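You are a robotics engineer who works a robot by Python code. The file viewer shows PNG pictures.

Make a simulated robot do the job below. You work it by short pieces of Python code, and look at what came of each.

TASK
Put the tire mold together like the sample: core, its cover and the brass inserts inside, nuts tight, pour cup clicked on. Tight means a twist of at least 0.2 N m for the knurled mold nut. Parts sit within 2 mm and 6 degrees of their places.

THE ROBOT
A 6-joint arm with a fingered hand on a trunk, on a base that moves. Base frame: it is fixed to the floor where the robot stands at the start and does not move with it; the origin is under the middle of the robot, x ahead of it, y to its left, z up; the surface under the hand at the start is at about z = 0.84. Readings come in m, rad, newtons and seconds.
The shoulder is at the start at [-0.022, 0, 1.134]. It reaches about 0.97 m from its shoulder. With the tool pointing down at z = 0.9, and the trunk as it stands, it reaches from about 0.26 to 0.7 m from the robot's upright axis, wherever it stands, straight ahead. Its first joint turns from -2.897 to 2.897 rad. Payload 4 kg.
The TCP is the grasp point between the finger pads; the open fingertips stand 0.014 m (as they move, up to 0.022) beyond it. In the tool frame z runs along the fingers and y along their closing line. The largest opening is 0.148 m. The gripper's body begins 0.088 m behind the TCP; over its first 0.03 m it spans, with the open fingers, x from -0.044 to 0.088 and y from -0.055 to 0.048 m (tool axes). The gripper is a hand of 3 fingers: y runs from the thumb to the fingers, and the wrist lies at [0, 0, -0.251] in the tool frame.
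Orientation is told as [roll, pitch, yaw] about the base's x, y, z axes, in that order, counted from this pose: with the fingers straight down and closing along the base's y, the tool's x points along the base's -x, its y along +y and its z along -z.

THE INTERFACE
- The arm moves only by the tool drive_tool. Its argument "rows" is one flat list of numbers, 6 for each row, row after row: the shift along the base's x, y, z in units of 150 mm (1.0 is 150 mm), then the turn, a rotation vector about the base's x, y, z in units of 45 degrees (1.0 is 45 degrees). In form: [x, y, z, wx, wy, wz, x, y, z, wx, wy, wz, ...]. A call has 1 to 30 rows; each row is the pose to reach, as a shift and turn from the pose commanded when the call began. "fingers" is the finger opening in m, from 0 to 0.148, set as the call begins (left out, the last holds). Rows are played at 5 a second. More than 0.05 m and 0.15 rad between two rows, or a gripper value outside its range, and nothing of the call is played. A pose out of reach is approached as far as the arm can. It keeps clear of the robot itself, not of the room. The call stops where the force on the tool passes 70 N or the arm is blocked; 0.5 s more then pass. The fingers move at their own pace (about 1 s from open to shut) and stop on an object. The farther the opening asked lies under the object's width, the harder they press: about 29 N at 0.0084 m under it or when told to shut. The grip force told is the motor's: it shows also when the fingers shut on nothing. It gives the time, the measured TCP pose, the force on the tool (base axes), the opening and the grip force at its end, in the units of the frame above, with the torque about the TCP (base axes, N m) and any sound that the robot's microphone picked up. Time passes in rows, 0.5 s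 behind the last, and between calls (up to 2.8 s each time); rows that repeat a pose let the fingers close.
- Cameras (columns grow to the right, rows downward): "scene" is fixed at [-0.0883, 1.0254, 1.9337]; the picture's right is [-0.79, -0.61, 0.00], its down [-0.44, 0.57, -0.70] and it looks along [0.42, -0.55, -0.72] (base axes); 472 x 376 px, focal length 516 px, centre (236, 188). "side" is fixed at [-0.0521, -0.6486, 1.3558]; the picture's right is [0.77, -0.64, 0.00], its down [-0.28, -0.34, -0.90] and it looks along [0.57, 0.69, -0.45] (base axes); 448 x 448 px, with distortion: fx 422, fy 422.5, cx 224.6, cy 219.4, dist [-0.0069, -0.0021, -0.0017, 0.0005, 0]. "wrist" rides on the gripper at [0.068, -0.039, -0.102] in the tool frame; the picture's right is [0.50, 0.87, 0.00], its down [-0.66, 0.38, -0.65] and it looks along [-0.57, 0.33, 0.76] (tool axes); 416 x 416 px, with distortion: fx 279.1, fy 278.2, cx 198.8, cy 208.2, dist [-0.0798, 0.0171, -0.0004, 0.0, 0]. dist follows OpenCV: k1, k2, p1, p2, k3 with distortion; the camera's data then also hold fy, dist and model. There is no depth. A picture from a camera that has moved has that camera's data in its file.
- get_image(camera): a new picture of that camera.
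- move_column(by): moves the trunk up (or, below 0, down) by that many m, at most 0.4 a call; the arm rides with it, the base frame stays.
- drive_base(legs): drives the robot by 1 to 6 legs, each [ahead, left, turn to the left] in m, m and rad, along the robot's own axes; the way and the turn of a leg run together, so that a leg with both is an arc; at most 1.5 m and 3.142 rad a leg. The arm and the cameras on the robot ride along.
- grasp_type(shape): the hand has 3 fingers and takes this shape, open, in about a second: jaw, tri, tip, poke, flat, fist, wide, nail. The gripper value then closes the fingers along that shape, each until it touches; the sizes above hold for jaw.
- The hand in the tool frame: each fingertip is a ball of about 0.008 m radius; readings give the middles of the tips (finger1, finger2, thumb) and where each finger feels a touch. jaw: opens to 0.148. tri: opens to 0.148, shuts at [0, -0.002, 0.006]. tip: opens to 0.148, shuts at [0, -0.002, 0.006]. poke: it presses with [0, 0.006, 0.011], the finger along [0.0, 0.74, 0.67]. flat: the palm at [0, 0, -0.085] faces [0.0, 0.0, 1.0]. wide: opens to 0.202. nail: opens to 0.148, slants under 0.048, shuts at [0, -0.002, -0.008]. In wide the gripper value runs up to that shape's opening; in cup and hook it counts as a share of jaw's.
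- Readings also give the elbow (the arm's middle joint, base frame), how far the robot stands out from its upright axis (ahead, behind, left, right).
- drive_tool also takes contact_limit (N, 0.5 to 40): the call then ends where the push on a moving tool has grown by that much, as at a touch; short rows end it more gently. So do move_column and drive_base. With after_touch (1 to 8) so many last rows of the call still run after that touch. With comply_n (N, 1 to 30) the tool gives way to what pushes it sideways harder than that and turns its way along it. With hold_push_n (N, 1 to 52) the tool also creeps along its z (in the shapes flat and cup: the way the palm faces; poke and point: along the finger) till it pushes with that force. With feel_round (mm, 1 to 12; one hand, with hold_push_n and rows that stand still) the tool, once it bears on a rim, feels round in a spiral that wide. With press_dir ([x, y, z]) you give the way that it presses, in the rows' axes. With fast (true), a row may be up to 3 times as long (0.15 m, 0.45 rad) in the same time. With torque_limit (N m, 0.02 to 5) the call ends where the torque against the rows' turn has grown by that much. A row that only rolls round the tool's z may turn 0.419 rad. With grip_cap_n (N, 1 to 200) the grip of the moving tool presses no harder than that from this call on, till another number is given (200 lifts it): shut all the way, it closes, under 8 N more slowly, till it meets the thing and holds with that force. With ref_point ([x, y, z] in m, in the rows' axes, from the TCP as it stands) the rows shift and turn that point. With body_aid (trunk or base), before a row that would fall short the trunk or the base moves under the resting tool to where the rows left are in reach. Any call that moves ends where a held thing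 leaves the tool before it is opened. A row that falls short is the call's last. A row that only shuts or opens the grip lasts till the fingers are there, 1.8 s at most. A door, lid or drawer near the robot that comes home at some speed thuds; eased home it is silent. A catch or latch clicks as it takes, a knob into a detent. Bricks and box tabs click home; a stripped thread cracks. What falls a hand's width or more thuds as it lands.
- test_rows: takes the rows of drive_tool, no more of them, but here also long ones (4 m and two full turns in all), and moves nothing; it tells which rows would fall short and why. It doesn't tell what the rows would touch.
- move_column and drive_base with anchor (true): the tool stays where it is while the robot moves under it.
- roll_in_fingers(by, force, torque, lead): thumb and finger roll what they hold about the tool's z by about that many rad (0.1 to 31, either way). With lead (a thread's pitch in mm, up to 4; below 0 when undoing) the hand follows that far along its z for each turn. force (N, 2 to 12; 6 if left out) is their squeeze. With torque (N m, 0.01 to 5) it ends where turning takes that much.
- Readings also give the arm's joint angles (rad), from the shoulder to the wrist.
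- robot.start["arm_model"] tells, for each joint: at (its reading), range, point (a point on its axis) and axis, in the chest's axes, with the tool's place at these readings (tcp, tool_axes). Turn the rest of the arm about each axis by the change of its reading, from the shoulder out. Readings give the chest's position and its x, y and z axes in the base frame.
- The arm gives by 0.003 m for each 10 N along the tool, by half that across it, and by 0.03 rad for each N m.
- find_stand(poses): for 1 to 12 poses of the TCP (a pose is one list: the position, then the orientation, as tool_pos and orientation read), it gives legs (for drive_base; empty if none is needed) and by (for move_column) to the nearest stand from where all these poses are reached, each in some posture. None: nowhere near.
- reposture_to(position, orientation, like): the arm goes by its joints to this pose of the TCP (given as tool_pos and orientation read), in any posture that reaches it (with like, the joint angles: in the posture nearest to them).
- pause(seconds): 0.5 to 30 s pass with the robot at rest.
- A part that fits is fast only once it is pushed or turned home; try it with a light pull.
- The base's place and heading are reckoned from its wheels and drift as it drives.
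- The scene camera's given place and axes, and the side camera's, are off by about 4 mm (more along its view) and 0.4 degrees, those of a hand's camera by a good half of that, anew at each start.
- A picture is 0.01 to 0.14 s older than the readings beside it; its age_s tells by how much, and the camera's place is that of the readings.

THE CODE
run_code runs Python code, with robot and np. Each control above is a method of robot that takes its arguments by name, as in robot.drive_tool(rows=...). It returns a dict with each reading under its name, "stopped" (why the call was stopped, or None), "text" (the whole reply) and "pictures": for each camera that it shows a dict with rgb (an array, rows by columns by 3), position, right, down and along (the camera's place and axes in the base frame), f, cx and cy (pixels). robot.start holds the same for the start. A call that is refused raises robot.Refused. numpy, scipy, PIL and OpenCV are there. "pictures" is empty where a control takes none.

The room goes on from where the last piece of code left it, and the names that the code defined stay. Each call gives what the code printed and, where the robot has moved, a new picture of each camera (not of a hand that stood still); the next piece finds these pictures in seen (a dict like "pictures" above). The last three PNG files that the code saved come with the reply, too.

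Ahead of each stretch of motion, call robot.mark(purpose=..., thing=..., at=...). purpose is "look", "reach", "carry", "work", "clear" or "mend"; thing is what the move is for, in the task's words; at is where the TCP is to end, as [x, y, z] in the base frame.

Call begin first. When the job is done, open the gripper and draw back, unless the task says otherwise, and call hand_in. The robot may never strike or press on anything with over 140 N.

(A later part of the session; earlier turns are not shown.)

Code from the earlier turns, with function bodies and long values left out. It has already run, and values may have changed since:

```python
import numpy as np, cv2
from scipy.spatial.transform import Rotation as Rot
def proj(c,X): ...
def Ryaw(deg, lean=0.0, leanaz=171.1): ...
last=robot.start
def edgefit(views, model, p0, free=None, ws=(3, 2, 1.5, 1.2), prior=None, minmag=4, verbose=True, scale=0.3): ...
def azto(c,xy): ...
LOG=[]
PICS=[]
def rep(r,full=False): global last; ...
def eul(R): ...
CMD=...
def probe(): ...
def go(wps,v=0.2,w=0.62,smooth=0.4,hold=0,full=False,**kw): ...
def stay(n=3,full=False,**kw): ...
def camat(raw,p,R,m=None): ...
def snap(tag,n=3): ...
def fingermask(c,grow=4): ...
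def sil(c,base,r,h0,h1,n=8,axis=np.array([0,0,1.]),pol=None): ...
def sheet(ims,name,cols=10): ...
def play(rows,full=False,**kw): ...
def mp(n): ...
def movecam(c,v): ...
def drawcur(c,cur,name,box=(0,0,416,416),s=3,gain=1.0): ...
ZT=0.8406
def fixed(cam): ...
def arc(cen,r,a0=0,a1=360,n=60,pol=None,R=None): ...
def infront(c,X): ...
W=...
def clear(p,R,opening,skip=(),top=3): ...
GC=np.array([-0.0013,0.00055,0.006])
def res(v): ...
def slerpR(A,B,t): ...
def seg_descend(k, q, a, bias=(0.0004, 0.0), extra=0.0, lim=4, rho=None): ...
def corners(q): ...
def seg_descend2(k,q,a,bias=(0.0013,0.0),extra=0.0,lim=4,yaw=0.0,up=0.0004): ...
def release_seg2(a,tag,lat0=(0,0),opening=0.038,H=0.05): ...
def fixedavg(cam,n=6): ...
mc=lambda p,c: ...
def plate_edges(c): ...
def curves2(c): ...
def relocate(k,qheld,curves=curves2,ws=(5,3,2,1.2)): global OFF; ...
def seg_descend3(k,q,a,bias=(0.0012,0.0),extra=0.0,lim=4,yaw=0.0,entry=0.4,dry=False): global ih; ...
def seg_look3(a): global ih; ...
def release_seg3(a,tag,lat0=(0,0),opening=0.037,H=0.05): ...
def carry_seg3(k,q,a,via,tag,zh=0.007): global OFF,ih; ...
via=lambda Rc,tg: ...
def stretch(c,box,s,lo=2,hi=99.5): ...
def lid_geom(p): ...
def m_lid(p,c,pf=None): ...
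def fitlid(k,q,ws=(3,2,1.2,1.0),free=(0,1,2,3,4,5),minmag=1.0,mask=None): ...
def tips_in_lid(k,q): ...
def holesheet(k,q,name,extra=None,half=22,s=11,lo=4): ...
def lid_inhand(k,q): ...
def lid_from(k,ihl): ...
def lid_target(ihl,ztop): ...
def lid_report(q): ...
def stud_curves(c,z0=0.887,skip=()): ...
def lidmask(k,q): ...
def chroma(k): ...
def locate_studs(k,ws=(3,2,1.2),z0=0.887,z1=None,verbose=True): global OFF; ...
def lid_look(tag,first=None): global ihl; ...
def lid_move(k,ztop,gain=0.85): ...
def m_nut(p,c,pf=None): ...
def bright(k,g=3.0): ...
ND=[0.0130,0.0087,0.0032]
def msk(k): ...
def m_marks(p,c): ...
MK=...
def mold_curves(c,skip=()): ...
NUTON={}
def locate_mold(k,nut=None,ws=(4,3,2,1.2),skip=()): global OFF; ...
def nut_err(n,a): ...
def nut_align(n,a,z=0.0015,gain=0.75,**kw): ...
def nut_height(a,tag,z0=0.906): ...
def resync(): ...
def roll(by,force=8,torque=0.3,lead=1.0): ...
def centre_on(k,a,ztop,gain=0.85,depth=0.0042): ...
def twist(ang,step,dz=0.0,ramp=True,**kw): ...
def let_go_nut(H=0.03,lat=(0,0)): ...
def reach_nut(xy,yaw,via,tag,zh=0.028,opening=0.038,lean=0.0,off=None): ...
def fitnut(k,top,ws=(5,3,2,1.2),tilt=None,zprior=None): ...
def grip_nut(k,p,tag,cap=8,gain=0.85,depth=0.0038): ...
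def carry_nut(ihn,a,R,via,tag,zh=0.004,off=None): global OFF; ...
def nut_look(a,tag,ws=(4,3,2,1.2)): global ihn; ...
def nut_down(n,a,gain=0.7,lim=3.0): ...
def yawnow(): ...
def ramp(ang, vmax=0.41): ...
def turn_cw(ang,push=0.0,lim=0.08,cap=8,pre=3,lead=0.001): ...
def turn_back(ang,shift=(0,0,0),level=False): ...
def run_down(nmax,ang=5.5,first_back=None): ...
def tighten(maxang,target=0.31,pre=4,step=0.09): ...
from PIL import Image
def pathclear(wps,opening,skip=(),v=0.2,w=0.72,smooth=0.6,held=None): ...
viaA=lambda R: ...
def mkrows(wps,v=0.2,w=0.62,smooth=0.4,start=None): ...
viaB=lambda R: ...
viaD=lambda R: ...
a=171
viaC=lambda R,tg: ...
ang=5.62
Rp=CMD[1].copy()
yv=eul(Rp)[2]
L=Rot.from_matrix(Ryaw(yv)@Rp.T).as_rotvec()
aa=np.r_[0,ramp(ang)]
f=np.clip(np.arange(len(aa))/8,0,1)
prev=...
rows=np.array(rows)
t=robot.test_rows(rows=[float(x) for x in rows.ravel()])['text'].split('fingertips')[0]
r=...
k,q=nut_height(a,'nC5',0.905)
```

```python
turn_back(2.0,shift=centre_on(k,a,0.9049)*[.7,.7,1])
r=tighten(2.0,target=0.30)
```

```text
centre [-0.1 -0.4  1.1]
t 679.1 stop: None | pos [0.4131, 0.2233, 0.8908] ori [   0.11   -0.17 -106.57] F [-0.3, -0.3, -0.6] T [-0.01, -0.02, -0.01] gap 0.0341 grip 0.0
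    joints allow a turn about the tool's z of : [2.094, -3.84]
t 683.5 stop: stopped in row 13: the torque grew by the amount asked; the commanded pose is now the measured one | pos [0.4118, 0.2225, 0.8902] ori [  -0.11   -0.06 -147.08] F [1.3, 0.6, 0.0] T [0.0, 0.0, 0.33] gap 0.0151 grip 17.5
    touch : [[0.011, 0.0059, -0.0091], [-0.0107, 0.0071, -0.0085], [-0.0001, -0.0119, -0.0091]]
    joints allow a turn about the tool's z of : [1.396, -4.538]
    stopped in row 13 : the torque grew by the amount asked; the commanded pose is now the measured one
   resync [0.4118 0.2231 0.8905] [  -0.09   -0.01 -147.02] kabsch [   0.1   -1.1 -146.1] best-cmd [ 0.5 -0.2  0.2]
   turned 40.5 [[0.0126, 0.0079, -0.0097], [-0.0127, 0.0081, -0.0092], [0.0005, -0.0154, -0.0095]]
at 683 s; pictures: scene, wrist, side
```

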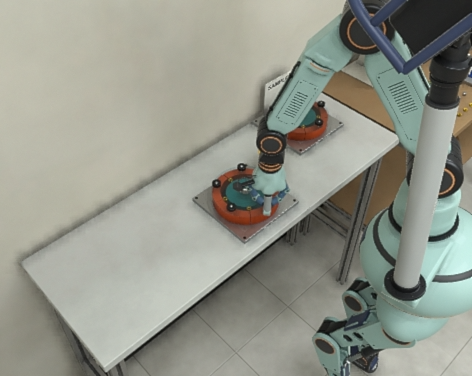

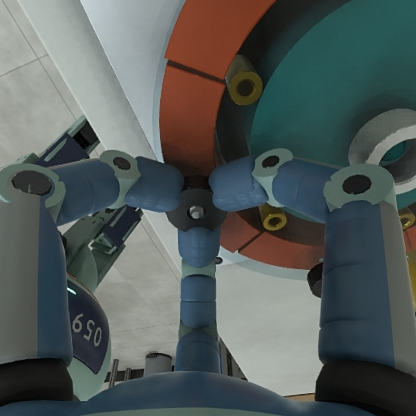

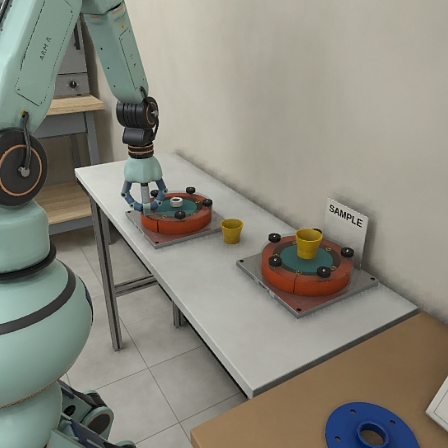

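```python
NUTON[a]=np.r_[mp('st%d'%a)[:2],0.9045,ND]; W['nut%d'%a]=('cyl',*mp('st%d'%a)[:2],0.0132,0.891,0.906)
for r in LOG:
    if r.get('time',0)>280 and abs(r['wrist_torque'][2])>0.11: print(r['time'],r['tool_pos'],r['wrist_torque'],r['ft_force'],r['grip_force'],(r['stopped'] or '')[:60])
cupc=np.array([0.5448,0.0411,0.87]); good=[]
for i,raw in enumerate(PICS):
    if 'cmd' not in raw: continue
    c=camat(raw,raw['cmd'][0]+[0.002,0.004,0],raw['best'][1])
    if not infront(c,cupc[None])[0]: continue
    u,v=proj(c,cupc)[0]
    if 20<u<396 and 20<v<396:
        im=raw['rgb'].astype(int); y=((im[...,0]-im[...,2]>50)&(im[...,1]-im[...,2]>40)&(abs(im[...,0]-im[...,1])<45))
        cnt=y[max(0,int(v)-70):int(v)+70,max(0,int(u)-70):int(u)+70].sum()
        if cnt>1200: good.append((cnt,i,raw['tag'],round(u),round(v)))
print(sorted(good,reverse=True)[:20])
```

```text
403.4 [0.5525, 0.1508, 0.8917] [0.0, 0.01, 0.24] [-1.7, -0.5, -0.8] 18.1 stopped in row 11: the torque grew by the amount asked; the 
406.2 [0.5521, 0.151, 0.8915] [0.02, -0.02, 0.31] [-1.1, -0.6, -0.7] 18.1 stopped in row 7: the torque grew by the amount asked; the c
468.0 [0.4815, 0.2919, 0.8909] [-0.02, 0.0, 0.12] [0.5, -1.4, 0.8] 7.3 stopped in row 18: the torque grew by the amount asked; the 
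478.3 [0.4812, 0.2905, 0.892] [0.01, 0.0, 0.28] [0.5, -1.3, 0.1] 18.3 stopped in row 21: the torque grew by the amount asked; the 
542.9 [0.4567, 0.1362, 0.891] [0.03, -0.01, 0.13] [1.2, -2.3, 0.5] 8.3 stopped in row 18: the torque grew by the amount asked; the 
550.1 [0.4581, 0.1369, 0.8915] [0.01, 0.01, 0.32] [1.9, -3.8, 0.2] 17.8 stopped in row 12: the torque grew by the amount asked; the 
608.9 [0.5676, 0.2471, 0.8911] [0.02, -0.01, 0.14] [0.5, -0.9, -0.3] 8.2 stopped in row 18: the torque grew by the amount asked; the 
616.8 [0.5673, 0.2467, 0.8908] [0.01, 0.02, 0.34] [0.5, 0.0, 0.1] 17.9 stopped in row 15: the torque grew by the amount asked; the 
676.7 [0.4118, 0.2222, 0.8914] [0.01, 0.01, 0.15] [0.9, -0.6, 0.8] 8.4 stopped in row 18: the torque grew by the amount asked; the 
683.5 [0.4118, 0.2225, 0.8902] [0.0, 0.0, 0.33] [1.3, 0.6, 0.0] 17.5 stopped in row 13: the torque grew by the amount asked; the 
[(np.int64(5263), 12, 'cover touch', 123, 343), (np.int64(5194), 13, 'cover gripped', 122, 342), (np.int64(4290), 104, 'nutD on stud', 131, 265), (np.int64(4166), 103, 'nutD low', 131, 262), (np.int64(4155), 11, 'above cover', 135, 287), (np.int64(4134), 107, 'nutD tight?', 317, 256), (np.int64(4127), 105, 'nutD rolled', 138, 265), (np.int64(4029), 102, 'nutD over 315', 133, 259), (np.int64(3303), 90, 'down 243', 234, 310), (np.int64(2947), 40, 'ins3 on pin', 131, 311), (np.int64(2885), 41, 'ins3 on pin released', 131, 311), (np.int64(2801), 39, 'ins3 low', 133, 303), (np.int64(2621), 38, 'ins3 over pin', 131, 286), (np.int64(2117), 85, 'down 315', 217, 296), (np.int64(2081), 2, 'above core', 281, 320), (np.int64(2023), 4, 'core gripped', 295, 378), (np.int64(1989), 62, 'ins1 on pin released', 302, 293), (np.int64(1959), 3, 'at core', 296, 378), (np.int64(1874), 91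, 'rel243', 222, 262), (np.int64(1679), 68, 'swing1', 233, 265)]
at 683 s; pictures: none, as the robot has not moved
```

```python
ims=[]
for i in [12,104,107,11,90,40,2,62]:
    raw=PICS[i]; c=camat(raw,raw['cmd'][0]+[0.002,0.004,0],raw['best'][1]); u,v=proj(c,cupc)[0]
    im=Image.fromarray(bright(c,1.3)['rgb']).crop((int(u)-70,int(v)-70,int(u)+70,int(v)+70)).resize((420,420),Image.BICUBIC); ims.append(im)
sheet(ims,'a.png',cols=4)
sd=fixedavg('side') if 'fixedavg' in globals() else fixed('side')
im=Image.fromarray(sd['rgb']); sheet([im.crop((210,205,255,255)).resize((540,600),Image.BICUBIC),im.crop((286,218,331,268)).resize((540,600),Image.BICUBIC)],'b.png',cols=2)
```

```text
at 683 s; pictures: a.png, b.png
```

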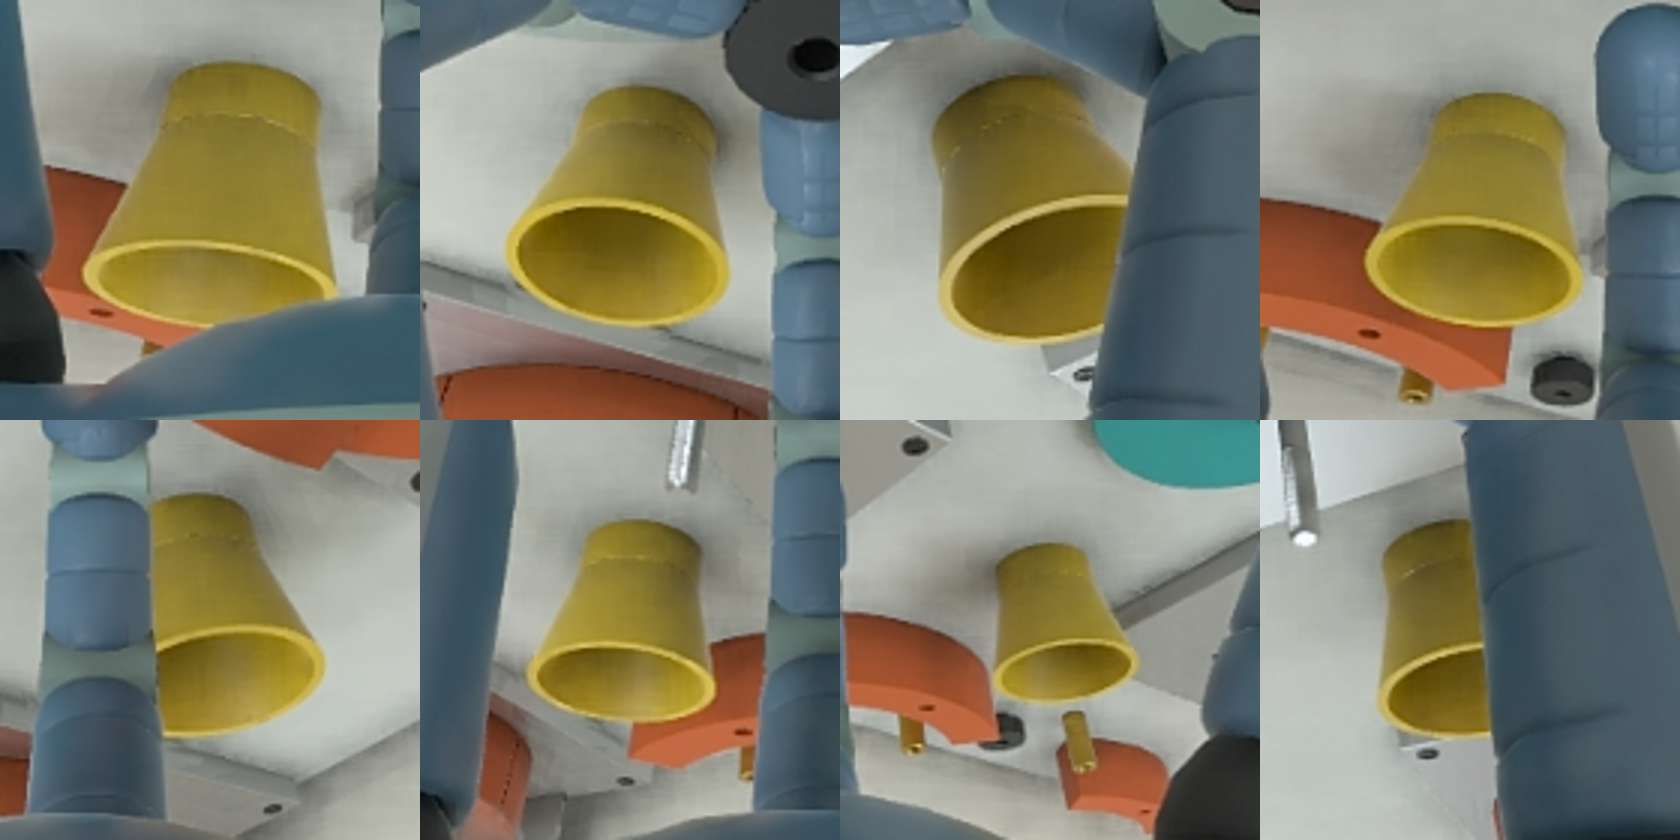

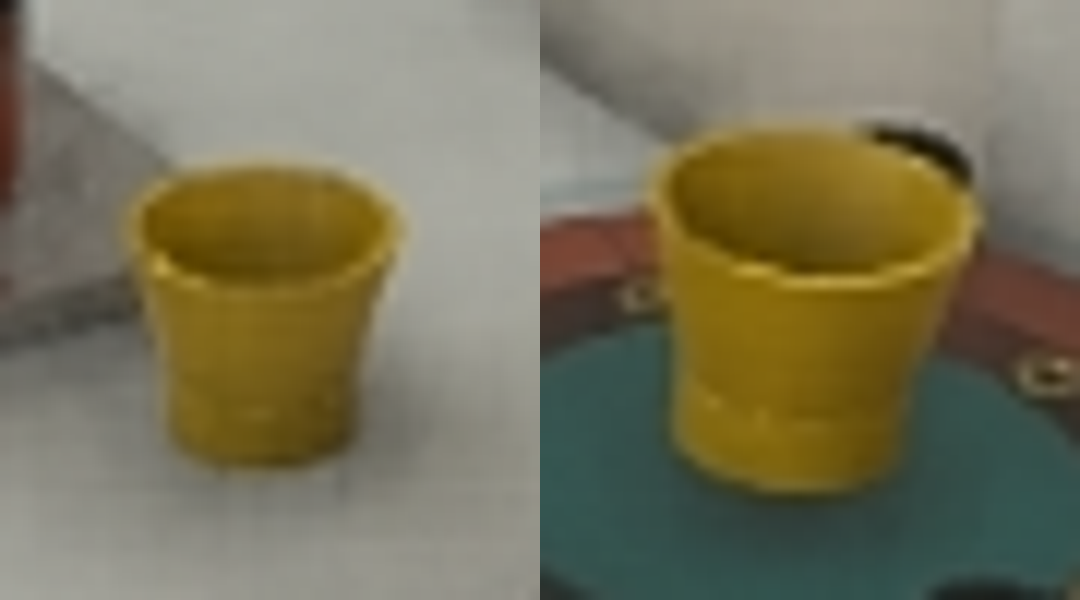

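```python
def conesil(c,o,n,r0,z0,r1,z1,m=10):
    # silhouette lines of a cone about axis n; z measured from o along n
    X=[];T=[]; d=c['position']-o; hz=d@n; dp=d-n*hz; L=np.linalg.norm(dp); dp/=L; t=np.cross(n,dp); sl=(r1-r0)/(z1-z0)
    ca=np.clip((r0+sl*(hz-z0))/L,-0.99,0.99); sa=np.sqrt(1-ca*ca); f=np.linspace(0.08,0.85,m)
    for sg in (1,-1):
        e=ca*dp+sg*sa*t; A=o+n*z0+e*r0; B=o+n*z1+e*r1; X.append(A+f[:,None]*(B-A)); T.append(np.tile((B-A)/np.linalg.norm(B-A),(m,1)))
    return (np.vstack(X),np.vstack(T),None)
def m_cup(p,c,pf=None):
    x,y,zt,Ro,Ri,rl,H,hl=p[:8]; R=np.eye(3) if len(p)<10 else Rot.from_rotvec([p[8],p[9],0]).as_matrix(); n=R[:,2]; o=np.array([x,y,zt]); pf=p if pf is None else pf
    az=azto(c,pf[:2]); dist=np.hypot(*(c['position'][:2]-pf[:2])); w=np.rad2deg(np.arccos(min(1,pf[5]/dist)))
    return [arc(o,Ro,n=72,R=R),arc(o,Ri,n=72,R=R),arc(o-H*n,rl,az-w+5,az+w-5,24,R=R),sil(c,o-H*n,rl,0.001,hl-0.001,6,axis=n),conesil(c,o,n,rl,-H+hl,Ro,0)]
CUPD=[]; ims=[]
for i in [104,107,11,12,40,103,102]:
    raw=PICS[i]; c=camat(raw,raw['cmd'][0]+[0.002,0.004,0],raw['best'][1]); c['mask']=fingermask(c,2)
    p=np.r_[0.5448,0.0411,0.886,0.026,0.0235,0.0185,0.045,0.014]
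    p,_=edgefit([c],m_cup,p,free=[0,1,2],ws=(8,5,3),verbose=False)
    p,_=edgefit([c],m_cup,p,free=[0,1,2,3,4,5,6],ws=(3,2,1.2),minmag=2,prior=lambda q:np.tile((q[2]-q[6]-ZT)/0.001*0.6/5,100))
    CUPD.append(p); u,v=proj(c,cupc)[0]; ims.append(drawcur(bright(c,1.3),m_cup(p,c),None,box=(int(u)-65,int(v)-65,int(u)+65,int(v)+65),s=4))
print(np.round(np.median(CUPD,0),4)); sheet(ims[:6],'a.png',cols=3)
```

```text
fit [0.5441 0.0404 0.8867 0.0279 0.0249 0.0193 0.0461 0.014 ] n 292 med 0.042 sd mm [0.04 0.29 0.19 0.06 0.05 0.11 0.13]
fit [0.5417 0.0412 0.8865 0.0279 0.0249 0.0196 0.0459 0.014 ] n 236 med 0.027 sd mm [0.13 0.25 0.17 0.07 0.06 0.1  0.12]
fit [0.5467 0.0451 0.8874 0.0282 0.0251 0.0192 0.0468 0.014 ] n 286 med 0.04 sd mm [0.31 0.08 0.17 0.06 0.06 0.11 0.11]
fit [0.5452 0.044  0.8867 0.028  0.0248 0.0195 0.0461 0.014 ] n 223 med 0.007 sd mm [0.4  0.1  0.14 0.08 0.09 0.08 0.11]
fit [0.5449 0.0403 0.8869 0.0281 0.025  0.0196 0.0463 0.014 ] n 263 med 0.032 sd mm [0.27 0.29 0.17 0.07 0.07 0.09 0.11]
fit [0.5444 0.0404 0.8868 0.0279 0.0249 0.0193 0.0461 0.014 ] n 294 med 0.061 sd mm [0.04 0.3  0.19 0.06 0.05 0.12 0.14]
fit [0.5451 0.0417 0.8865 0.0276 0.0247 0.0191 0.0459 0.014 ] n 294 med 0.053 sd mm [0.04 0.28 0.19 0.06 0.05 0.11 0.13]
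[0.5449 0.0412 0.8867 0.028  0.0249 0.0193 0.0461 0.014 ]
at 683 s; pictures: a.png
```

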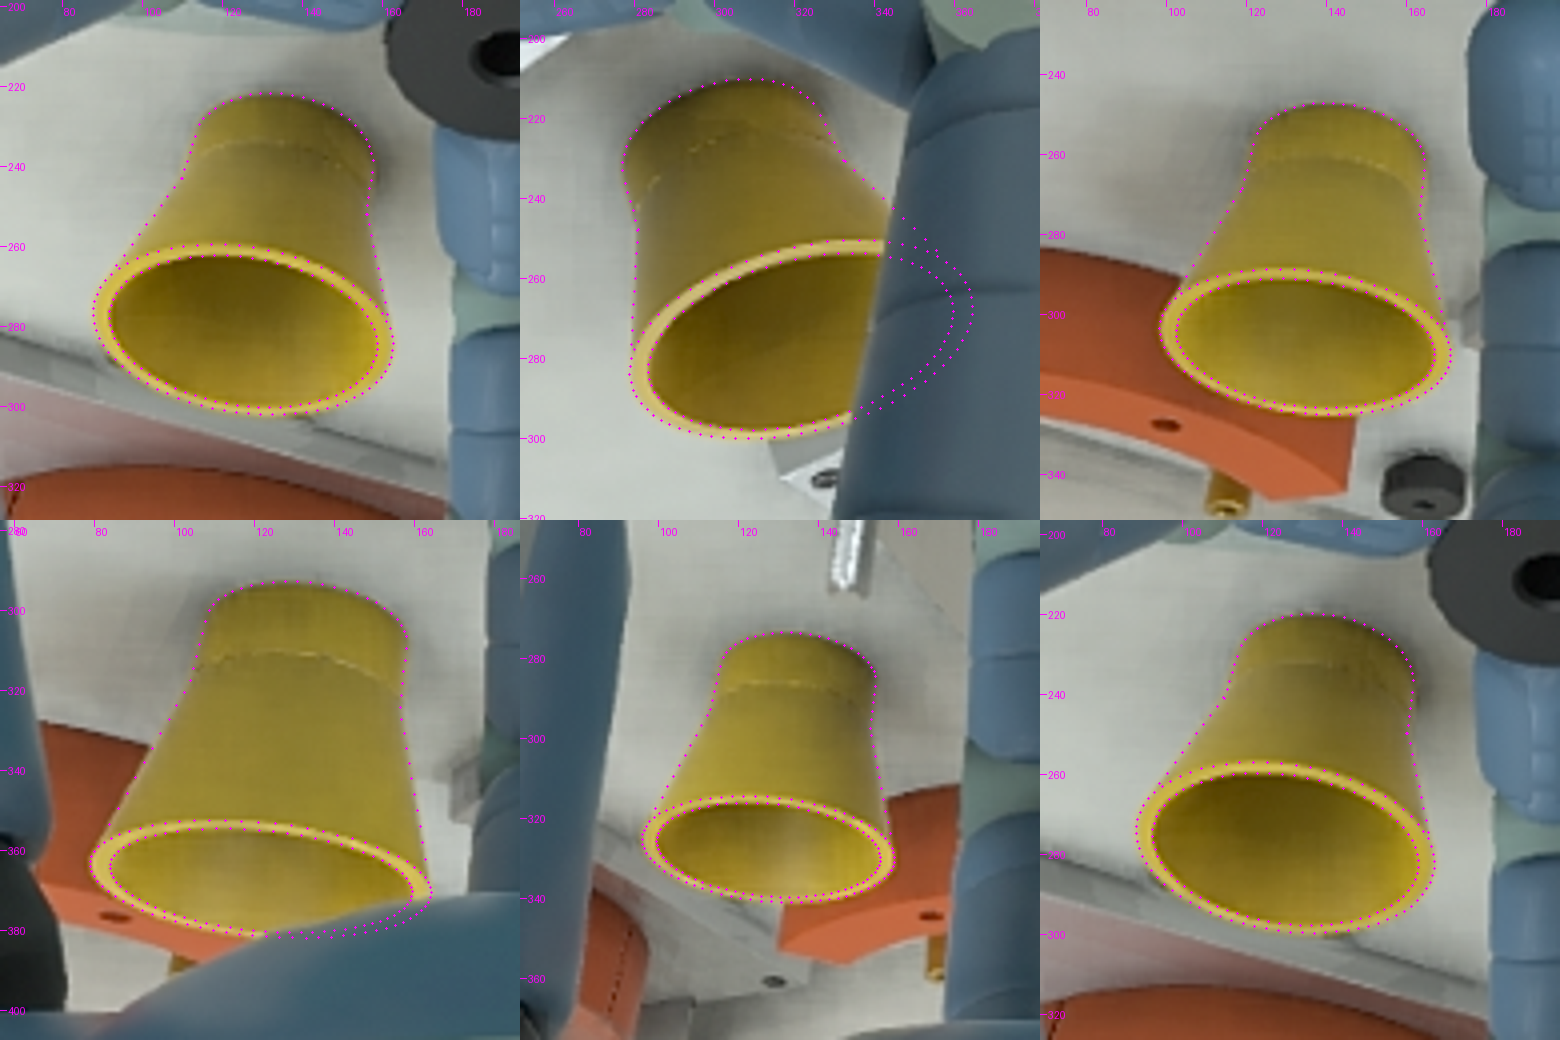

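```python
CD=np.array([0.028,0.0249,0.0193,0.0461,0.014]); CUP=np.array([0.5447,0.0410,0.8867])
W['cup']=('cyl',CUP[0],CUP[1],0.028,ZT,0.887)
tgt=np.array([0.455,0.16,0.952])
robot.mark(purpose='clear',thing='knurled mold nut',at=list(tgt))
d=tgt-CMD[0]
rows=np.array([[0,0,0,0,0,0],[0,0,0.004,0,0,0],[0,0,0.014,0,0,0],[0.12*d[0],0.12*d[1],0.032,0,0,0],[0.45*d[0],0.45*d[1],0.05,0,0,0],[0.8*d[0],0.8*d[1],d[2]-0.002,0,0,0],[d[0],d[1],d[2],0,0,0]])/0.15
play(rows,fingers=0.038)
print(clear(CMD[0]-[0,0,0.008],CMD[1],0.148))
robot.mark(purpose='reach',thing='pour cup',at=[CUP[0],CUP[1],CUP[2]-0.016])
r=rep(robot.grasp_type(shape='tip')); print(r['fingertips']); print(np.round((probe()-CMD[0])*1000,1))
```

```text
t 686.4 stop: None | pos [0.4552, 0.1598, 0.9524] ori [  -0.11   -0.17 -147.59] F [-1.0, 0.2, 0.2] T [0.02, -0.01, 0.03] gap 0.0386 grip 0.1
    joints allow a turn about the tool's z of : [1.745, -4.189]
   cmd [0.455 0.16  0.952] [  -0.09   -0.01 -147.02] best-cmd mm [ 0.4 -0.2  0.7]
[(23.7, 'st171', 'th'), (24.1, 'nut171', 'th'), (24.9, 'nut315', 'f1')]
t 687.3 stop: None | pos [0.4551, 0.16, 0.9524] ori [  -0.06   -0.17 -147.59] F [-0.7, 0.2, 0.0] T [-0.01, -0.01, 0.01] gap 0.1444 grip 0.0
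[[0.0703, 0.0401, 0.0062], [-0.0694, 0.0399, 0.0053], [-0.0006, -0.0815, 0.0056]]
[-0.1 -0.5  0.7]
at 687 s; pictures: scene, wrist, side
```

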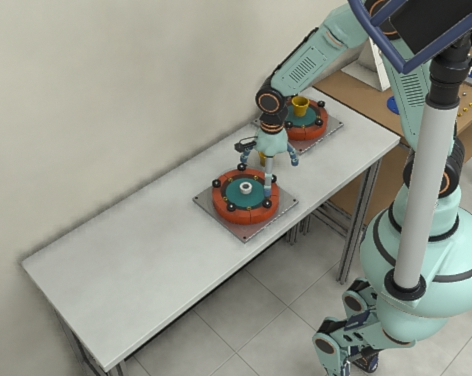

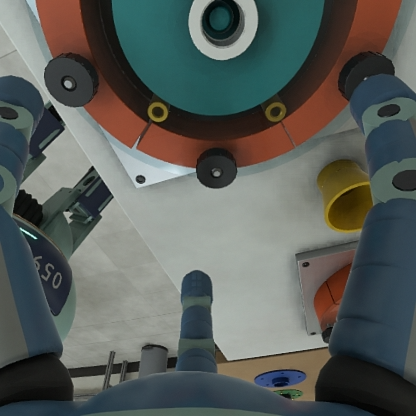

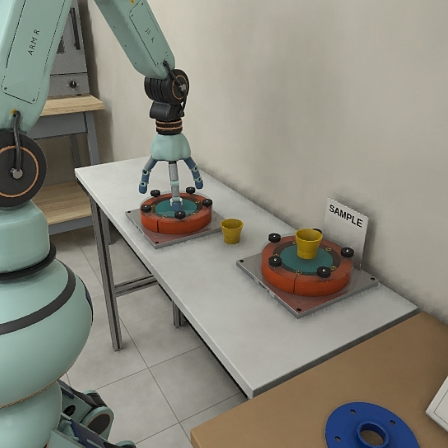

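```python
OFF=np.array([0.004,0.0028,0.0]); c=snap('open over mold',4); k=movecam(c,np.r_[OFF,0,0,-0.005]); k=locate_mold(k,ws=(6,4,3,2,1.2)); kO=k
print(np.round(MK,4))
kk=dict(k); kk['mask']=fingermask(k,2)
p=np.r_[CUP,CD]; p,_=edgefit([kk],m_cup,p,free=[0,1],ws=(6,4,2,1.2),minmag=2)
drawcur(bright(k,1.3),mold_curves(k)+m_cup(p,k),'a.png'); drawcur(bright(k,1.3),[],'b.png',box=(170,0,280,75),s=10)
```

```text
locate [-0.52  2.07  0.44  1.37  0.58  3.68] n 406
   tool in map [0.4585 0.1649 0.9524] [  -0.18   -0.07 -147.65] OFF [3.5 4.9 0.4]
[0.4969 0.2143 0.8829 0.0551 0.4978 0.2126 0.9048 0.8842 0.5256 0.2693 0.452  0.2575 0.441  0.1851 0.5069 0.151  0.5591 0.203 ]
fit [0.5436 0.0414 0.8867 0.028  0.0249 0.0193 0.0461 0.014 ] n 125 med 0.125 sd mm [0.04 0.05]
at 687 s; pictures: a.png, b.png
```

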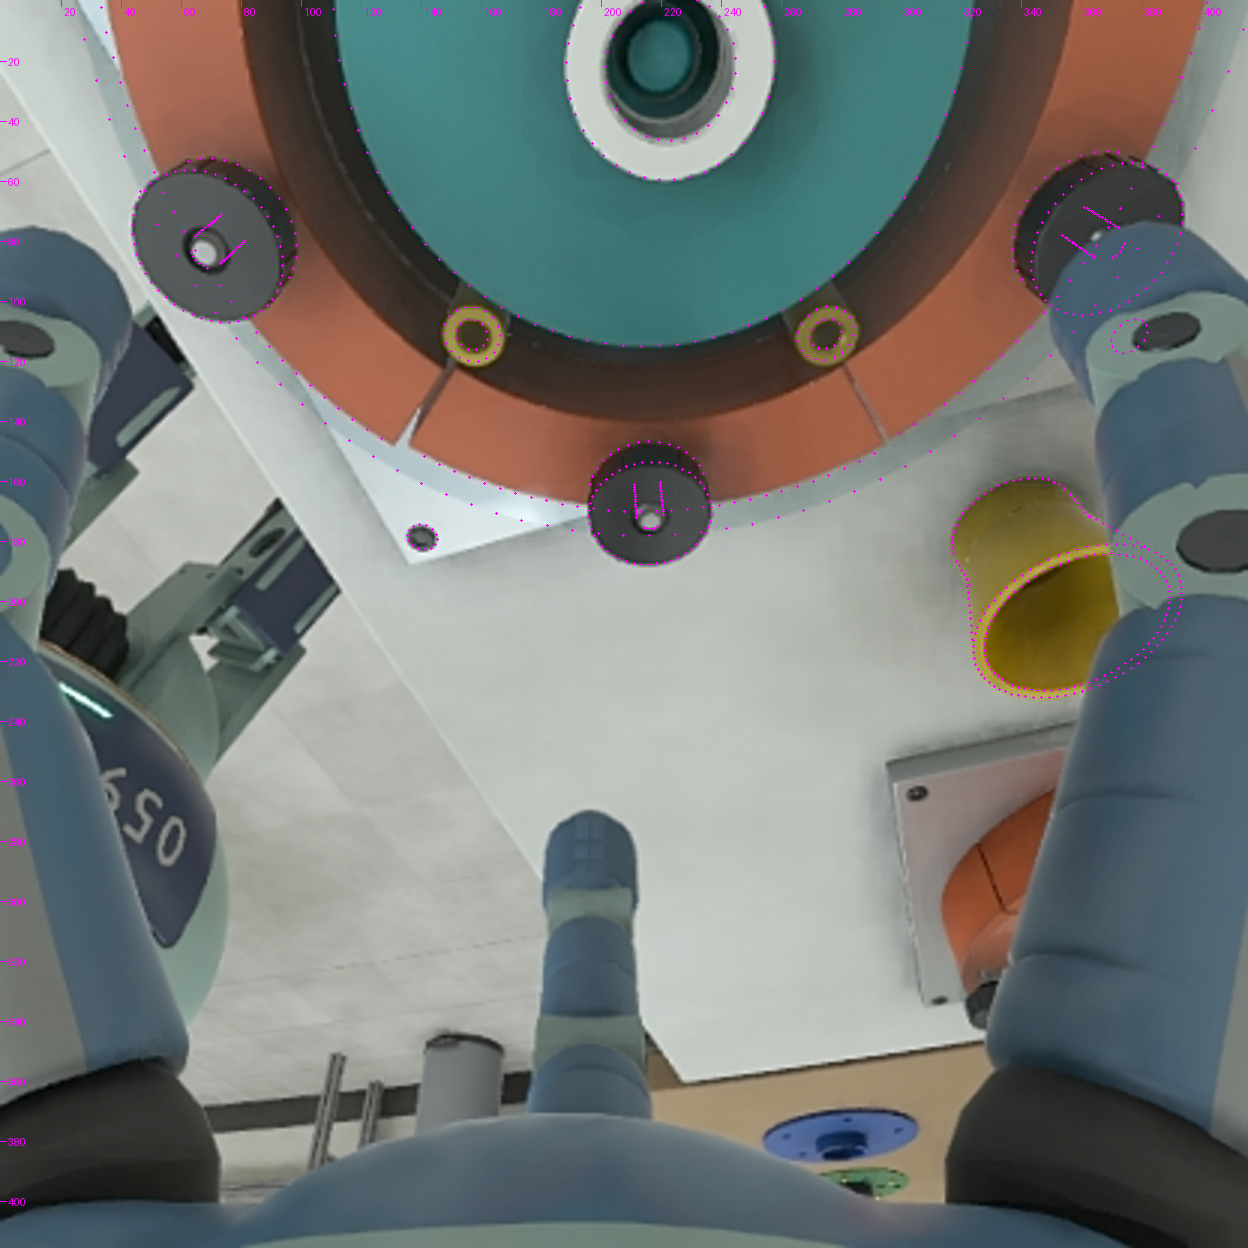

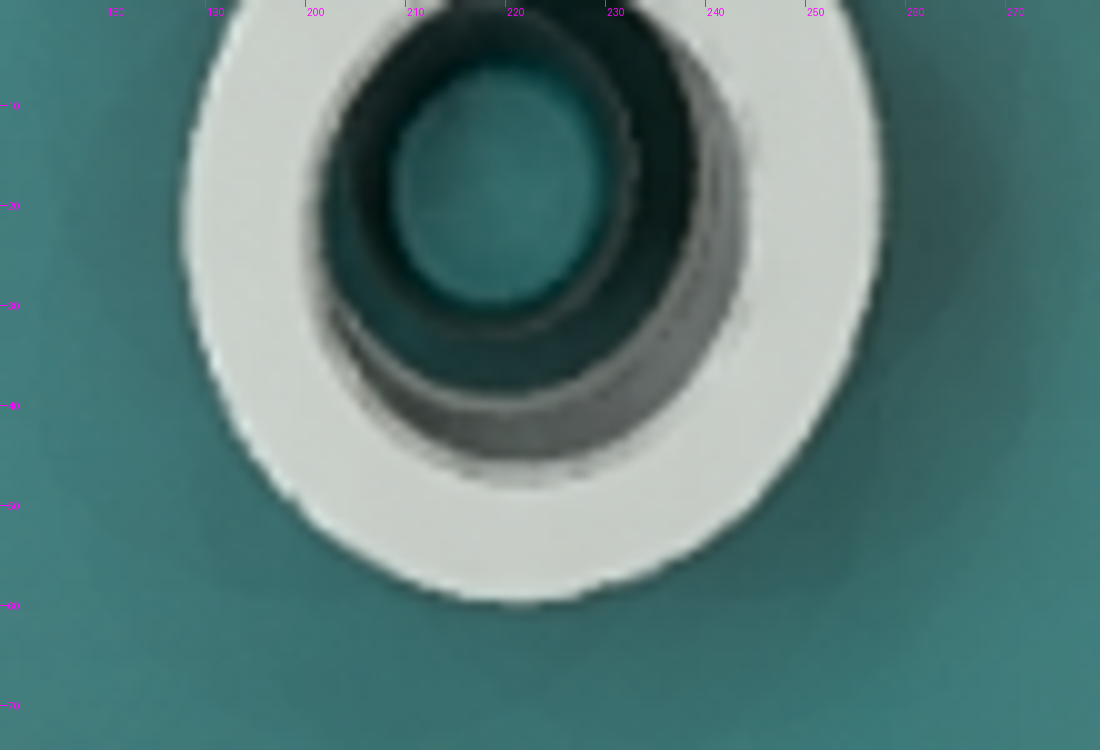

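```python
CUP[:2]=[0.5442,0.0412]
R=Ryaw(-147); off=np.array([0.003,0.004,0.0]); g=np.r_[CUP[:2],CUP[2]-0.022]-R@GC-off; tg=g+[0,0,0.036]
wps=[(np.array([0.525,0.06,0.935]),R),(tg+[-0.002,0.002,0.01],R),(tg,None,0.06)]
pathclear(wps,0.11,skip=('cup',)); print(clear(g+off,R,0.076,skip=('cup',),top=4))
go(wps,fingers=0.076,smooth=0.6); print(last['fingertips'])
c=snap('over cup'); c['mask']=fingermask(c,2); k=movecam(c,np.r_[off,0,0,0])
p=np.r_[CUP,CD]; p,_=edgefit([k],m_cup,p,free=[0,1],ws=(10,6,3),verbose=False); p,_=edgefit([k],m_cup,p,free=[0,1,2],ws=(3,2,1.2),minmag=2)
drawcur(bright(k,1.3),m_cup(p,k),'a.png'); kP,pP=k,p
```

```text
[0.461 0.159 0.951] -147 [(31.5, 'nut171', 'th'), (33.7, 'st171', 'th')] 
[0.472 0.143 0.948] -147 [(29.6, 'nut315', 'f1'), (32.9, 'st315', 'f1')] 
[0.489 0.118 0.944] -147 [(29.5, 'nut243', 'th'), (29.8, 'nut315', 'f1')] 
[0.51  0.088 0.937] -147 [(17.5, 'nut243', 'th'), (20.3, 'st243', 'th')] 
[0.528 0.064 0.927] -147 [(21.6, 'lid', 'th'), (23.4, 'nut243', 'th')] 
[0.539 0.049 0.916] -147 [(16.2, 'lid', 'th'), (22.9, 'sg243', 'th')] 
[0.544 0.043 0.909] -147 [(15.9, 'lid', 'th'), (21.7, 'sg243', 'th')] 
[0.544 0.043 0.907] -147 [(15.4, 'lid', 'th'), (21.0, 'sg243', 'th')] 
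8
[(16.1, 'lid', 'th'), (16.1, 'table', 'f1'), (19.7, 'sg243', 'th'), (19.9, 'sg315', 'th')]
t 689.3 stop: None | pos [0.5415, 0.037, 0.9079] ori [  -0.06   -0.17 -147.59] F [0.4, 0.7, -0.3] T [0.0, 0.01, 0.0] gap 0.0746 grip 0.1
    joints allow a turn about the tool's z of : [2.094, -3.84]
   cmd [0.542  0.0384 0.9067] [   0.    0. -147.] best-cmd mm [-0.  -1.6  1.3]
[[0.0391, 0.0232, 0.0062], [-0.0379, 0.0215, 0.0047], [-0.0006, -0.0448, 0.006]]
fit [0.5447 0.0398 0.8857 0.028  0.0249 0.0193 0.0461 0.014 ] n 99 med 0.393 sd mm [0.06 0.1  0.17]
at 689 s; pictures: scene, wrist, side, a.png
```

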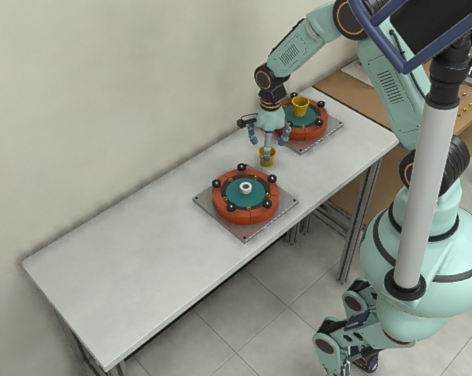

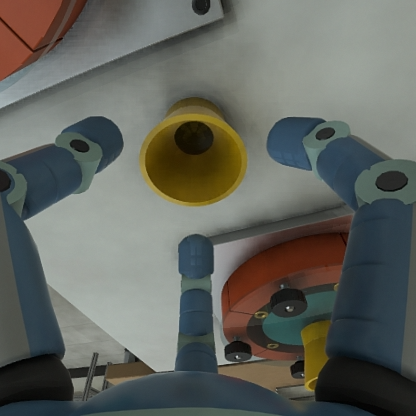

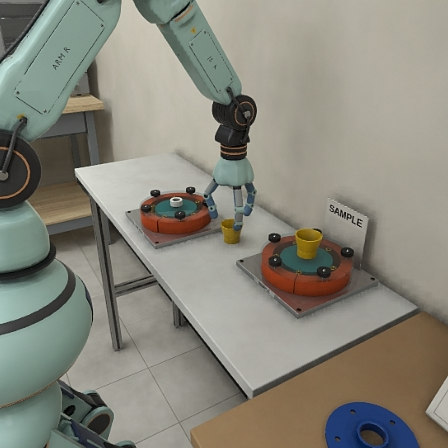

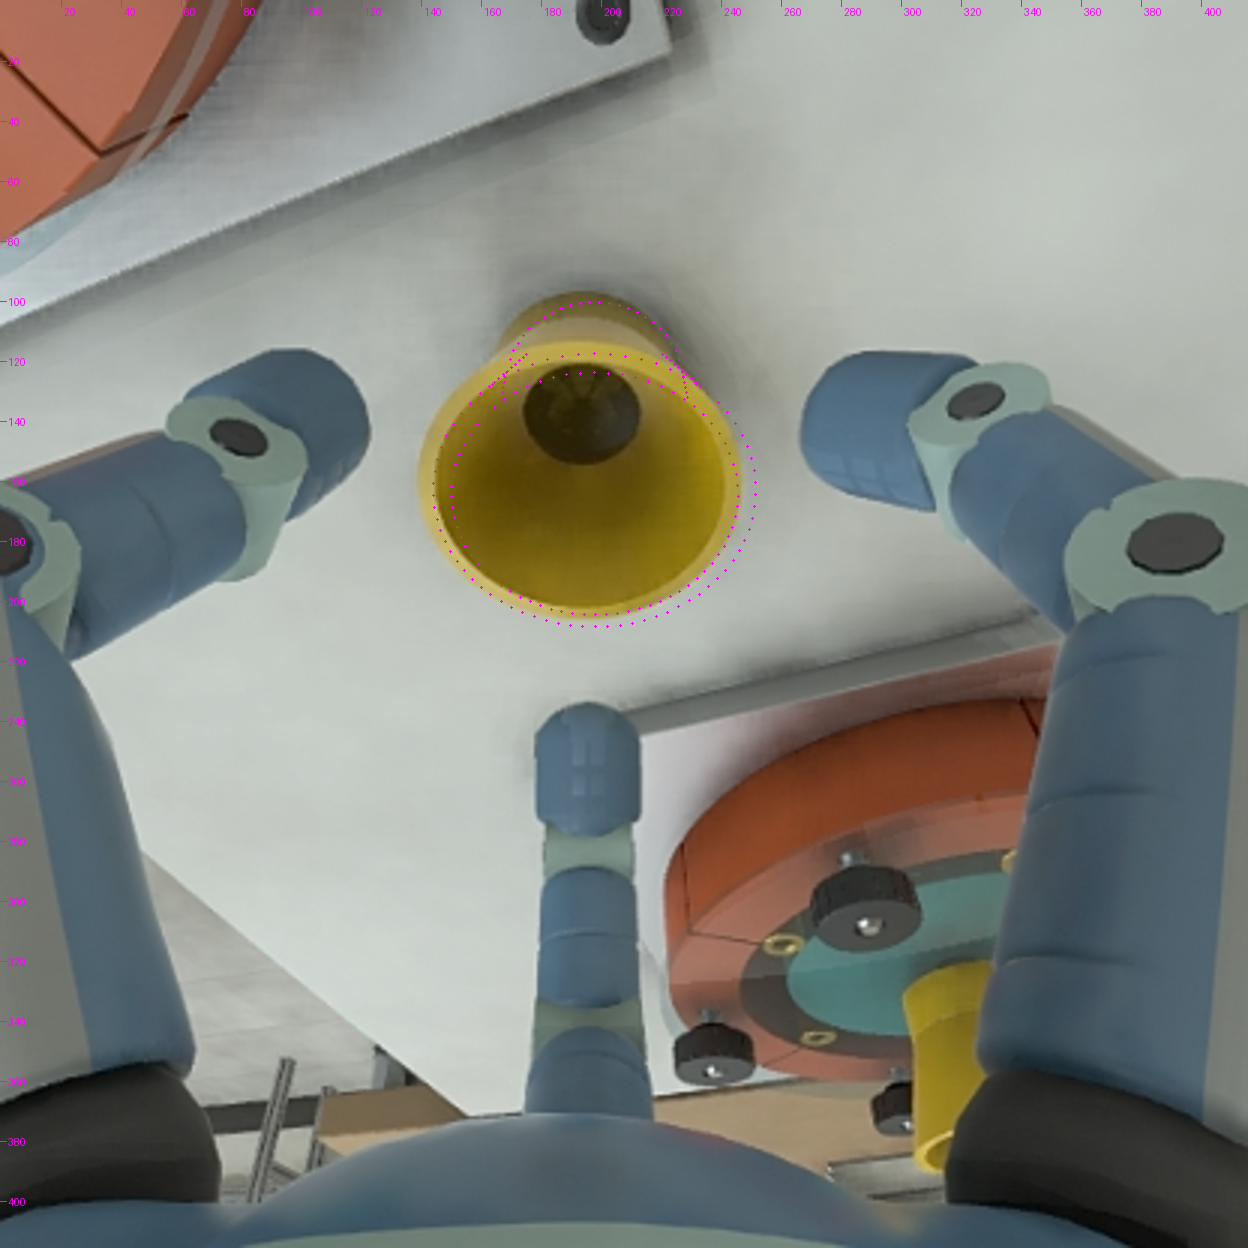

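```python
def fitcup(k,p0,tilt=False,span=0.003):
    bestp=None
    for dx in (-span,0,span):
        for dy in (-span,0,span):
            p=np.array(p0,float); p[:2]+=[dx,dy]
            p,obs=edgefit([k],m_cup,p,free=[0,1],ws=(3,2),minmag=2,verbose=False); p,obs=edgefit([k],m_cup,p,free=[0,1,2],ws=(2,1.2),minmag=2,verbose=False)
            cur=m_cup(p,k); sc=sum(((np.abs(((proj(k,cur[j][0])-e)*n).sum(1))<0.4)&ok).sum() for _,j,ok,e,n in obs)
            if bestp is None or sc>bestp[0]: bestp=(sc,p)
    print('   score',bestp[0],np.round(bestp[1][:3],4)); return bestp[1]
pP=fitcup(kP,np.r_[0.546,0.041,0.886,CD])
p2,_=edgefit([kP],m_cup,pP,free=[0,1,2,4,5,6],ws=(1.5,1.2),minmag=2)
drawcur(bright(kP,1.3),m_cup(pP,kP),'a.png',box=(120,80,270,220),s=8)
print(np.round((np.r_[pP[:2],pP[2]-0.022]-(kP['tp']+kP['tR']@GC))*1000,1))
```

```text
score 145 [0.5433 0.0428 0.8858]
fit [0.5433 0.0426 0.8855 0.028  0.025  0.0201 0.045  0.014 ] n 188 med 0.1 sd mm [0.03 0.05 0.09 0.03 0.1  0.36]
[ -0.8   1.6 -36.9]
at 689 s; pictures: a.png
```

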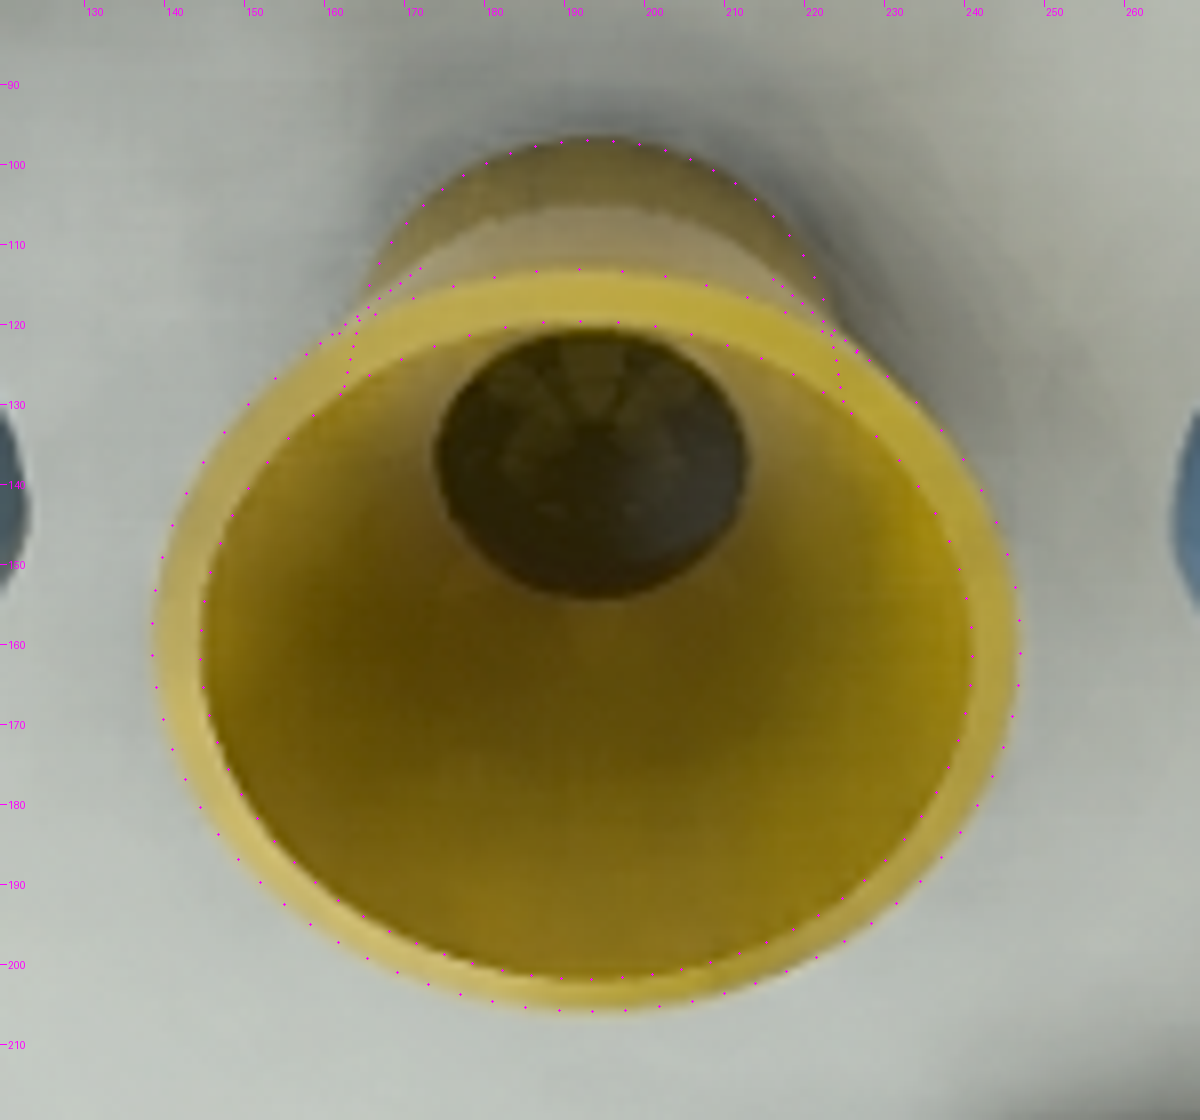

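```python
def m_thr(p,c): return [arc((pP[0],pP[1],pP[2]-p[1]),p[0],n=40)]
th,_=edgefit([kP],m_thr,np.array([0.012,0.031]),ws=(6,4,2,1.2),minmag=2); TH=th.copy()
d=np.r_[pP[:2],pP[2]-0.022]-(kP['tp']+kP['tR']@GC); d[:2]*=0.6
go([(CMD[0]+[d[0],d[1],-0.014],None,0.06),(CMD[0]+d,None,0.045)],smooth=0.4)
stay(5,fingers=0.025,grip_cap_n=16); print(last['fingertips'])
c=snap('cup gripped'); c['mask']=fingermask(c,2); k=movecam(c,np.r_[off,0,0,0]); kG=k
_mc=m_cup
def m_cup(p,c,pf=None):
    R=np.eye(3) if len(p)<10 else Rot.from_rotvec([p[8],p[9],0]).as_matrix()
    return _mc(p,c,pf)[:3]+[arc(np.array(p[:3])-TH[1]*R[:,2],TH[0],n=40,R=R)]
pG=fitcup(k,pP); pG2,_=edgefit([k],m_cup,np.r_[pG,0,0],free=[0,1,2,8,9],ws=(2,1.2),minmag=2); print(np.rad2deg(pG2[8:]))
drawcur(bright(k,1.3),m_cup(pG2,k),'a.png',box=(90,110,300,300),s=6)
```

```text
fit [0.0115 0.0303] n 40 med 0.196 sd mm [0.04 0.11]
t 690.8 stop: None | pos [0.5422, 0.0388, 0.8694] ori [  -0.06   -0.17 -147.59] F [0.7, -0.7, -0.1] T [-0.01, 0.0, 0.04] gap 0.0754 grip 0.0
    joints allow a turn about the tool's z of : [2.094, -3.84]
   cmd [0.5415 0.0393 0.8698] [   0.    0. -147.] best-cmd mm [ 0.3 -0.5 -0.3]
t 692.8 stop: None | pos [0.5421, 0.0388, 0.8696] ori [  -0.06   -0.17 -147.59] F [-0.9, -0.2, 0.5] T [0.02, 0.0, -0.01] gap 0.0408 grip 16.4
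    mean force : [-0.01, -0.01, 0.18]
    touch : [[0.0206, 0.011, 0.0045], [-0.0186, 0.0118, 0.0043], [-0.0006, -0.0216, 0.0044]]
    joints allow a turn about the tool's z of : [2.094, -3.84]
   cmd [0.5415 0.0393 0.8698] [   0.    0. -147.] best-cmd mm [ 0.2 -0.5 -0.1]
[[0.0251, 0.0136, 0.0052], [-0.0221, 0.0151, 0.0052], [-0.0002, -0.0269, 0.0048]]
   score 139 [0.5451 0.0424 0.8886]
fit [ 0.5451  0.0423  0.8885  0.028   0.0249  0.0193  0.0461  0.014  -0.007   0.0028] n 196 med 0.191 sd mm [0.03 0.04 0.05 1.01 1.17]
[-0.4015  0.1619]
at 693 s; pictures: scene, wrist, side, a.png
```

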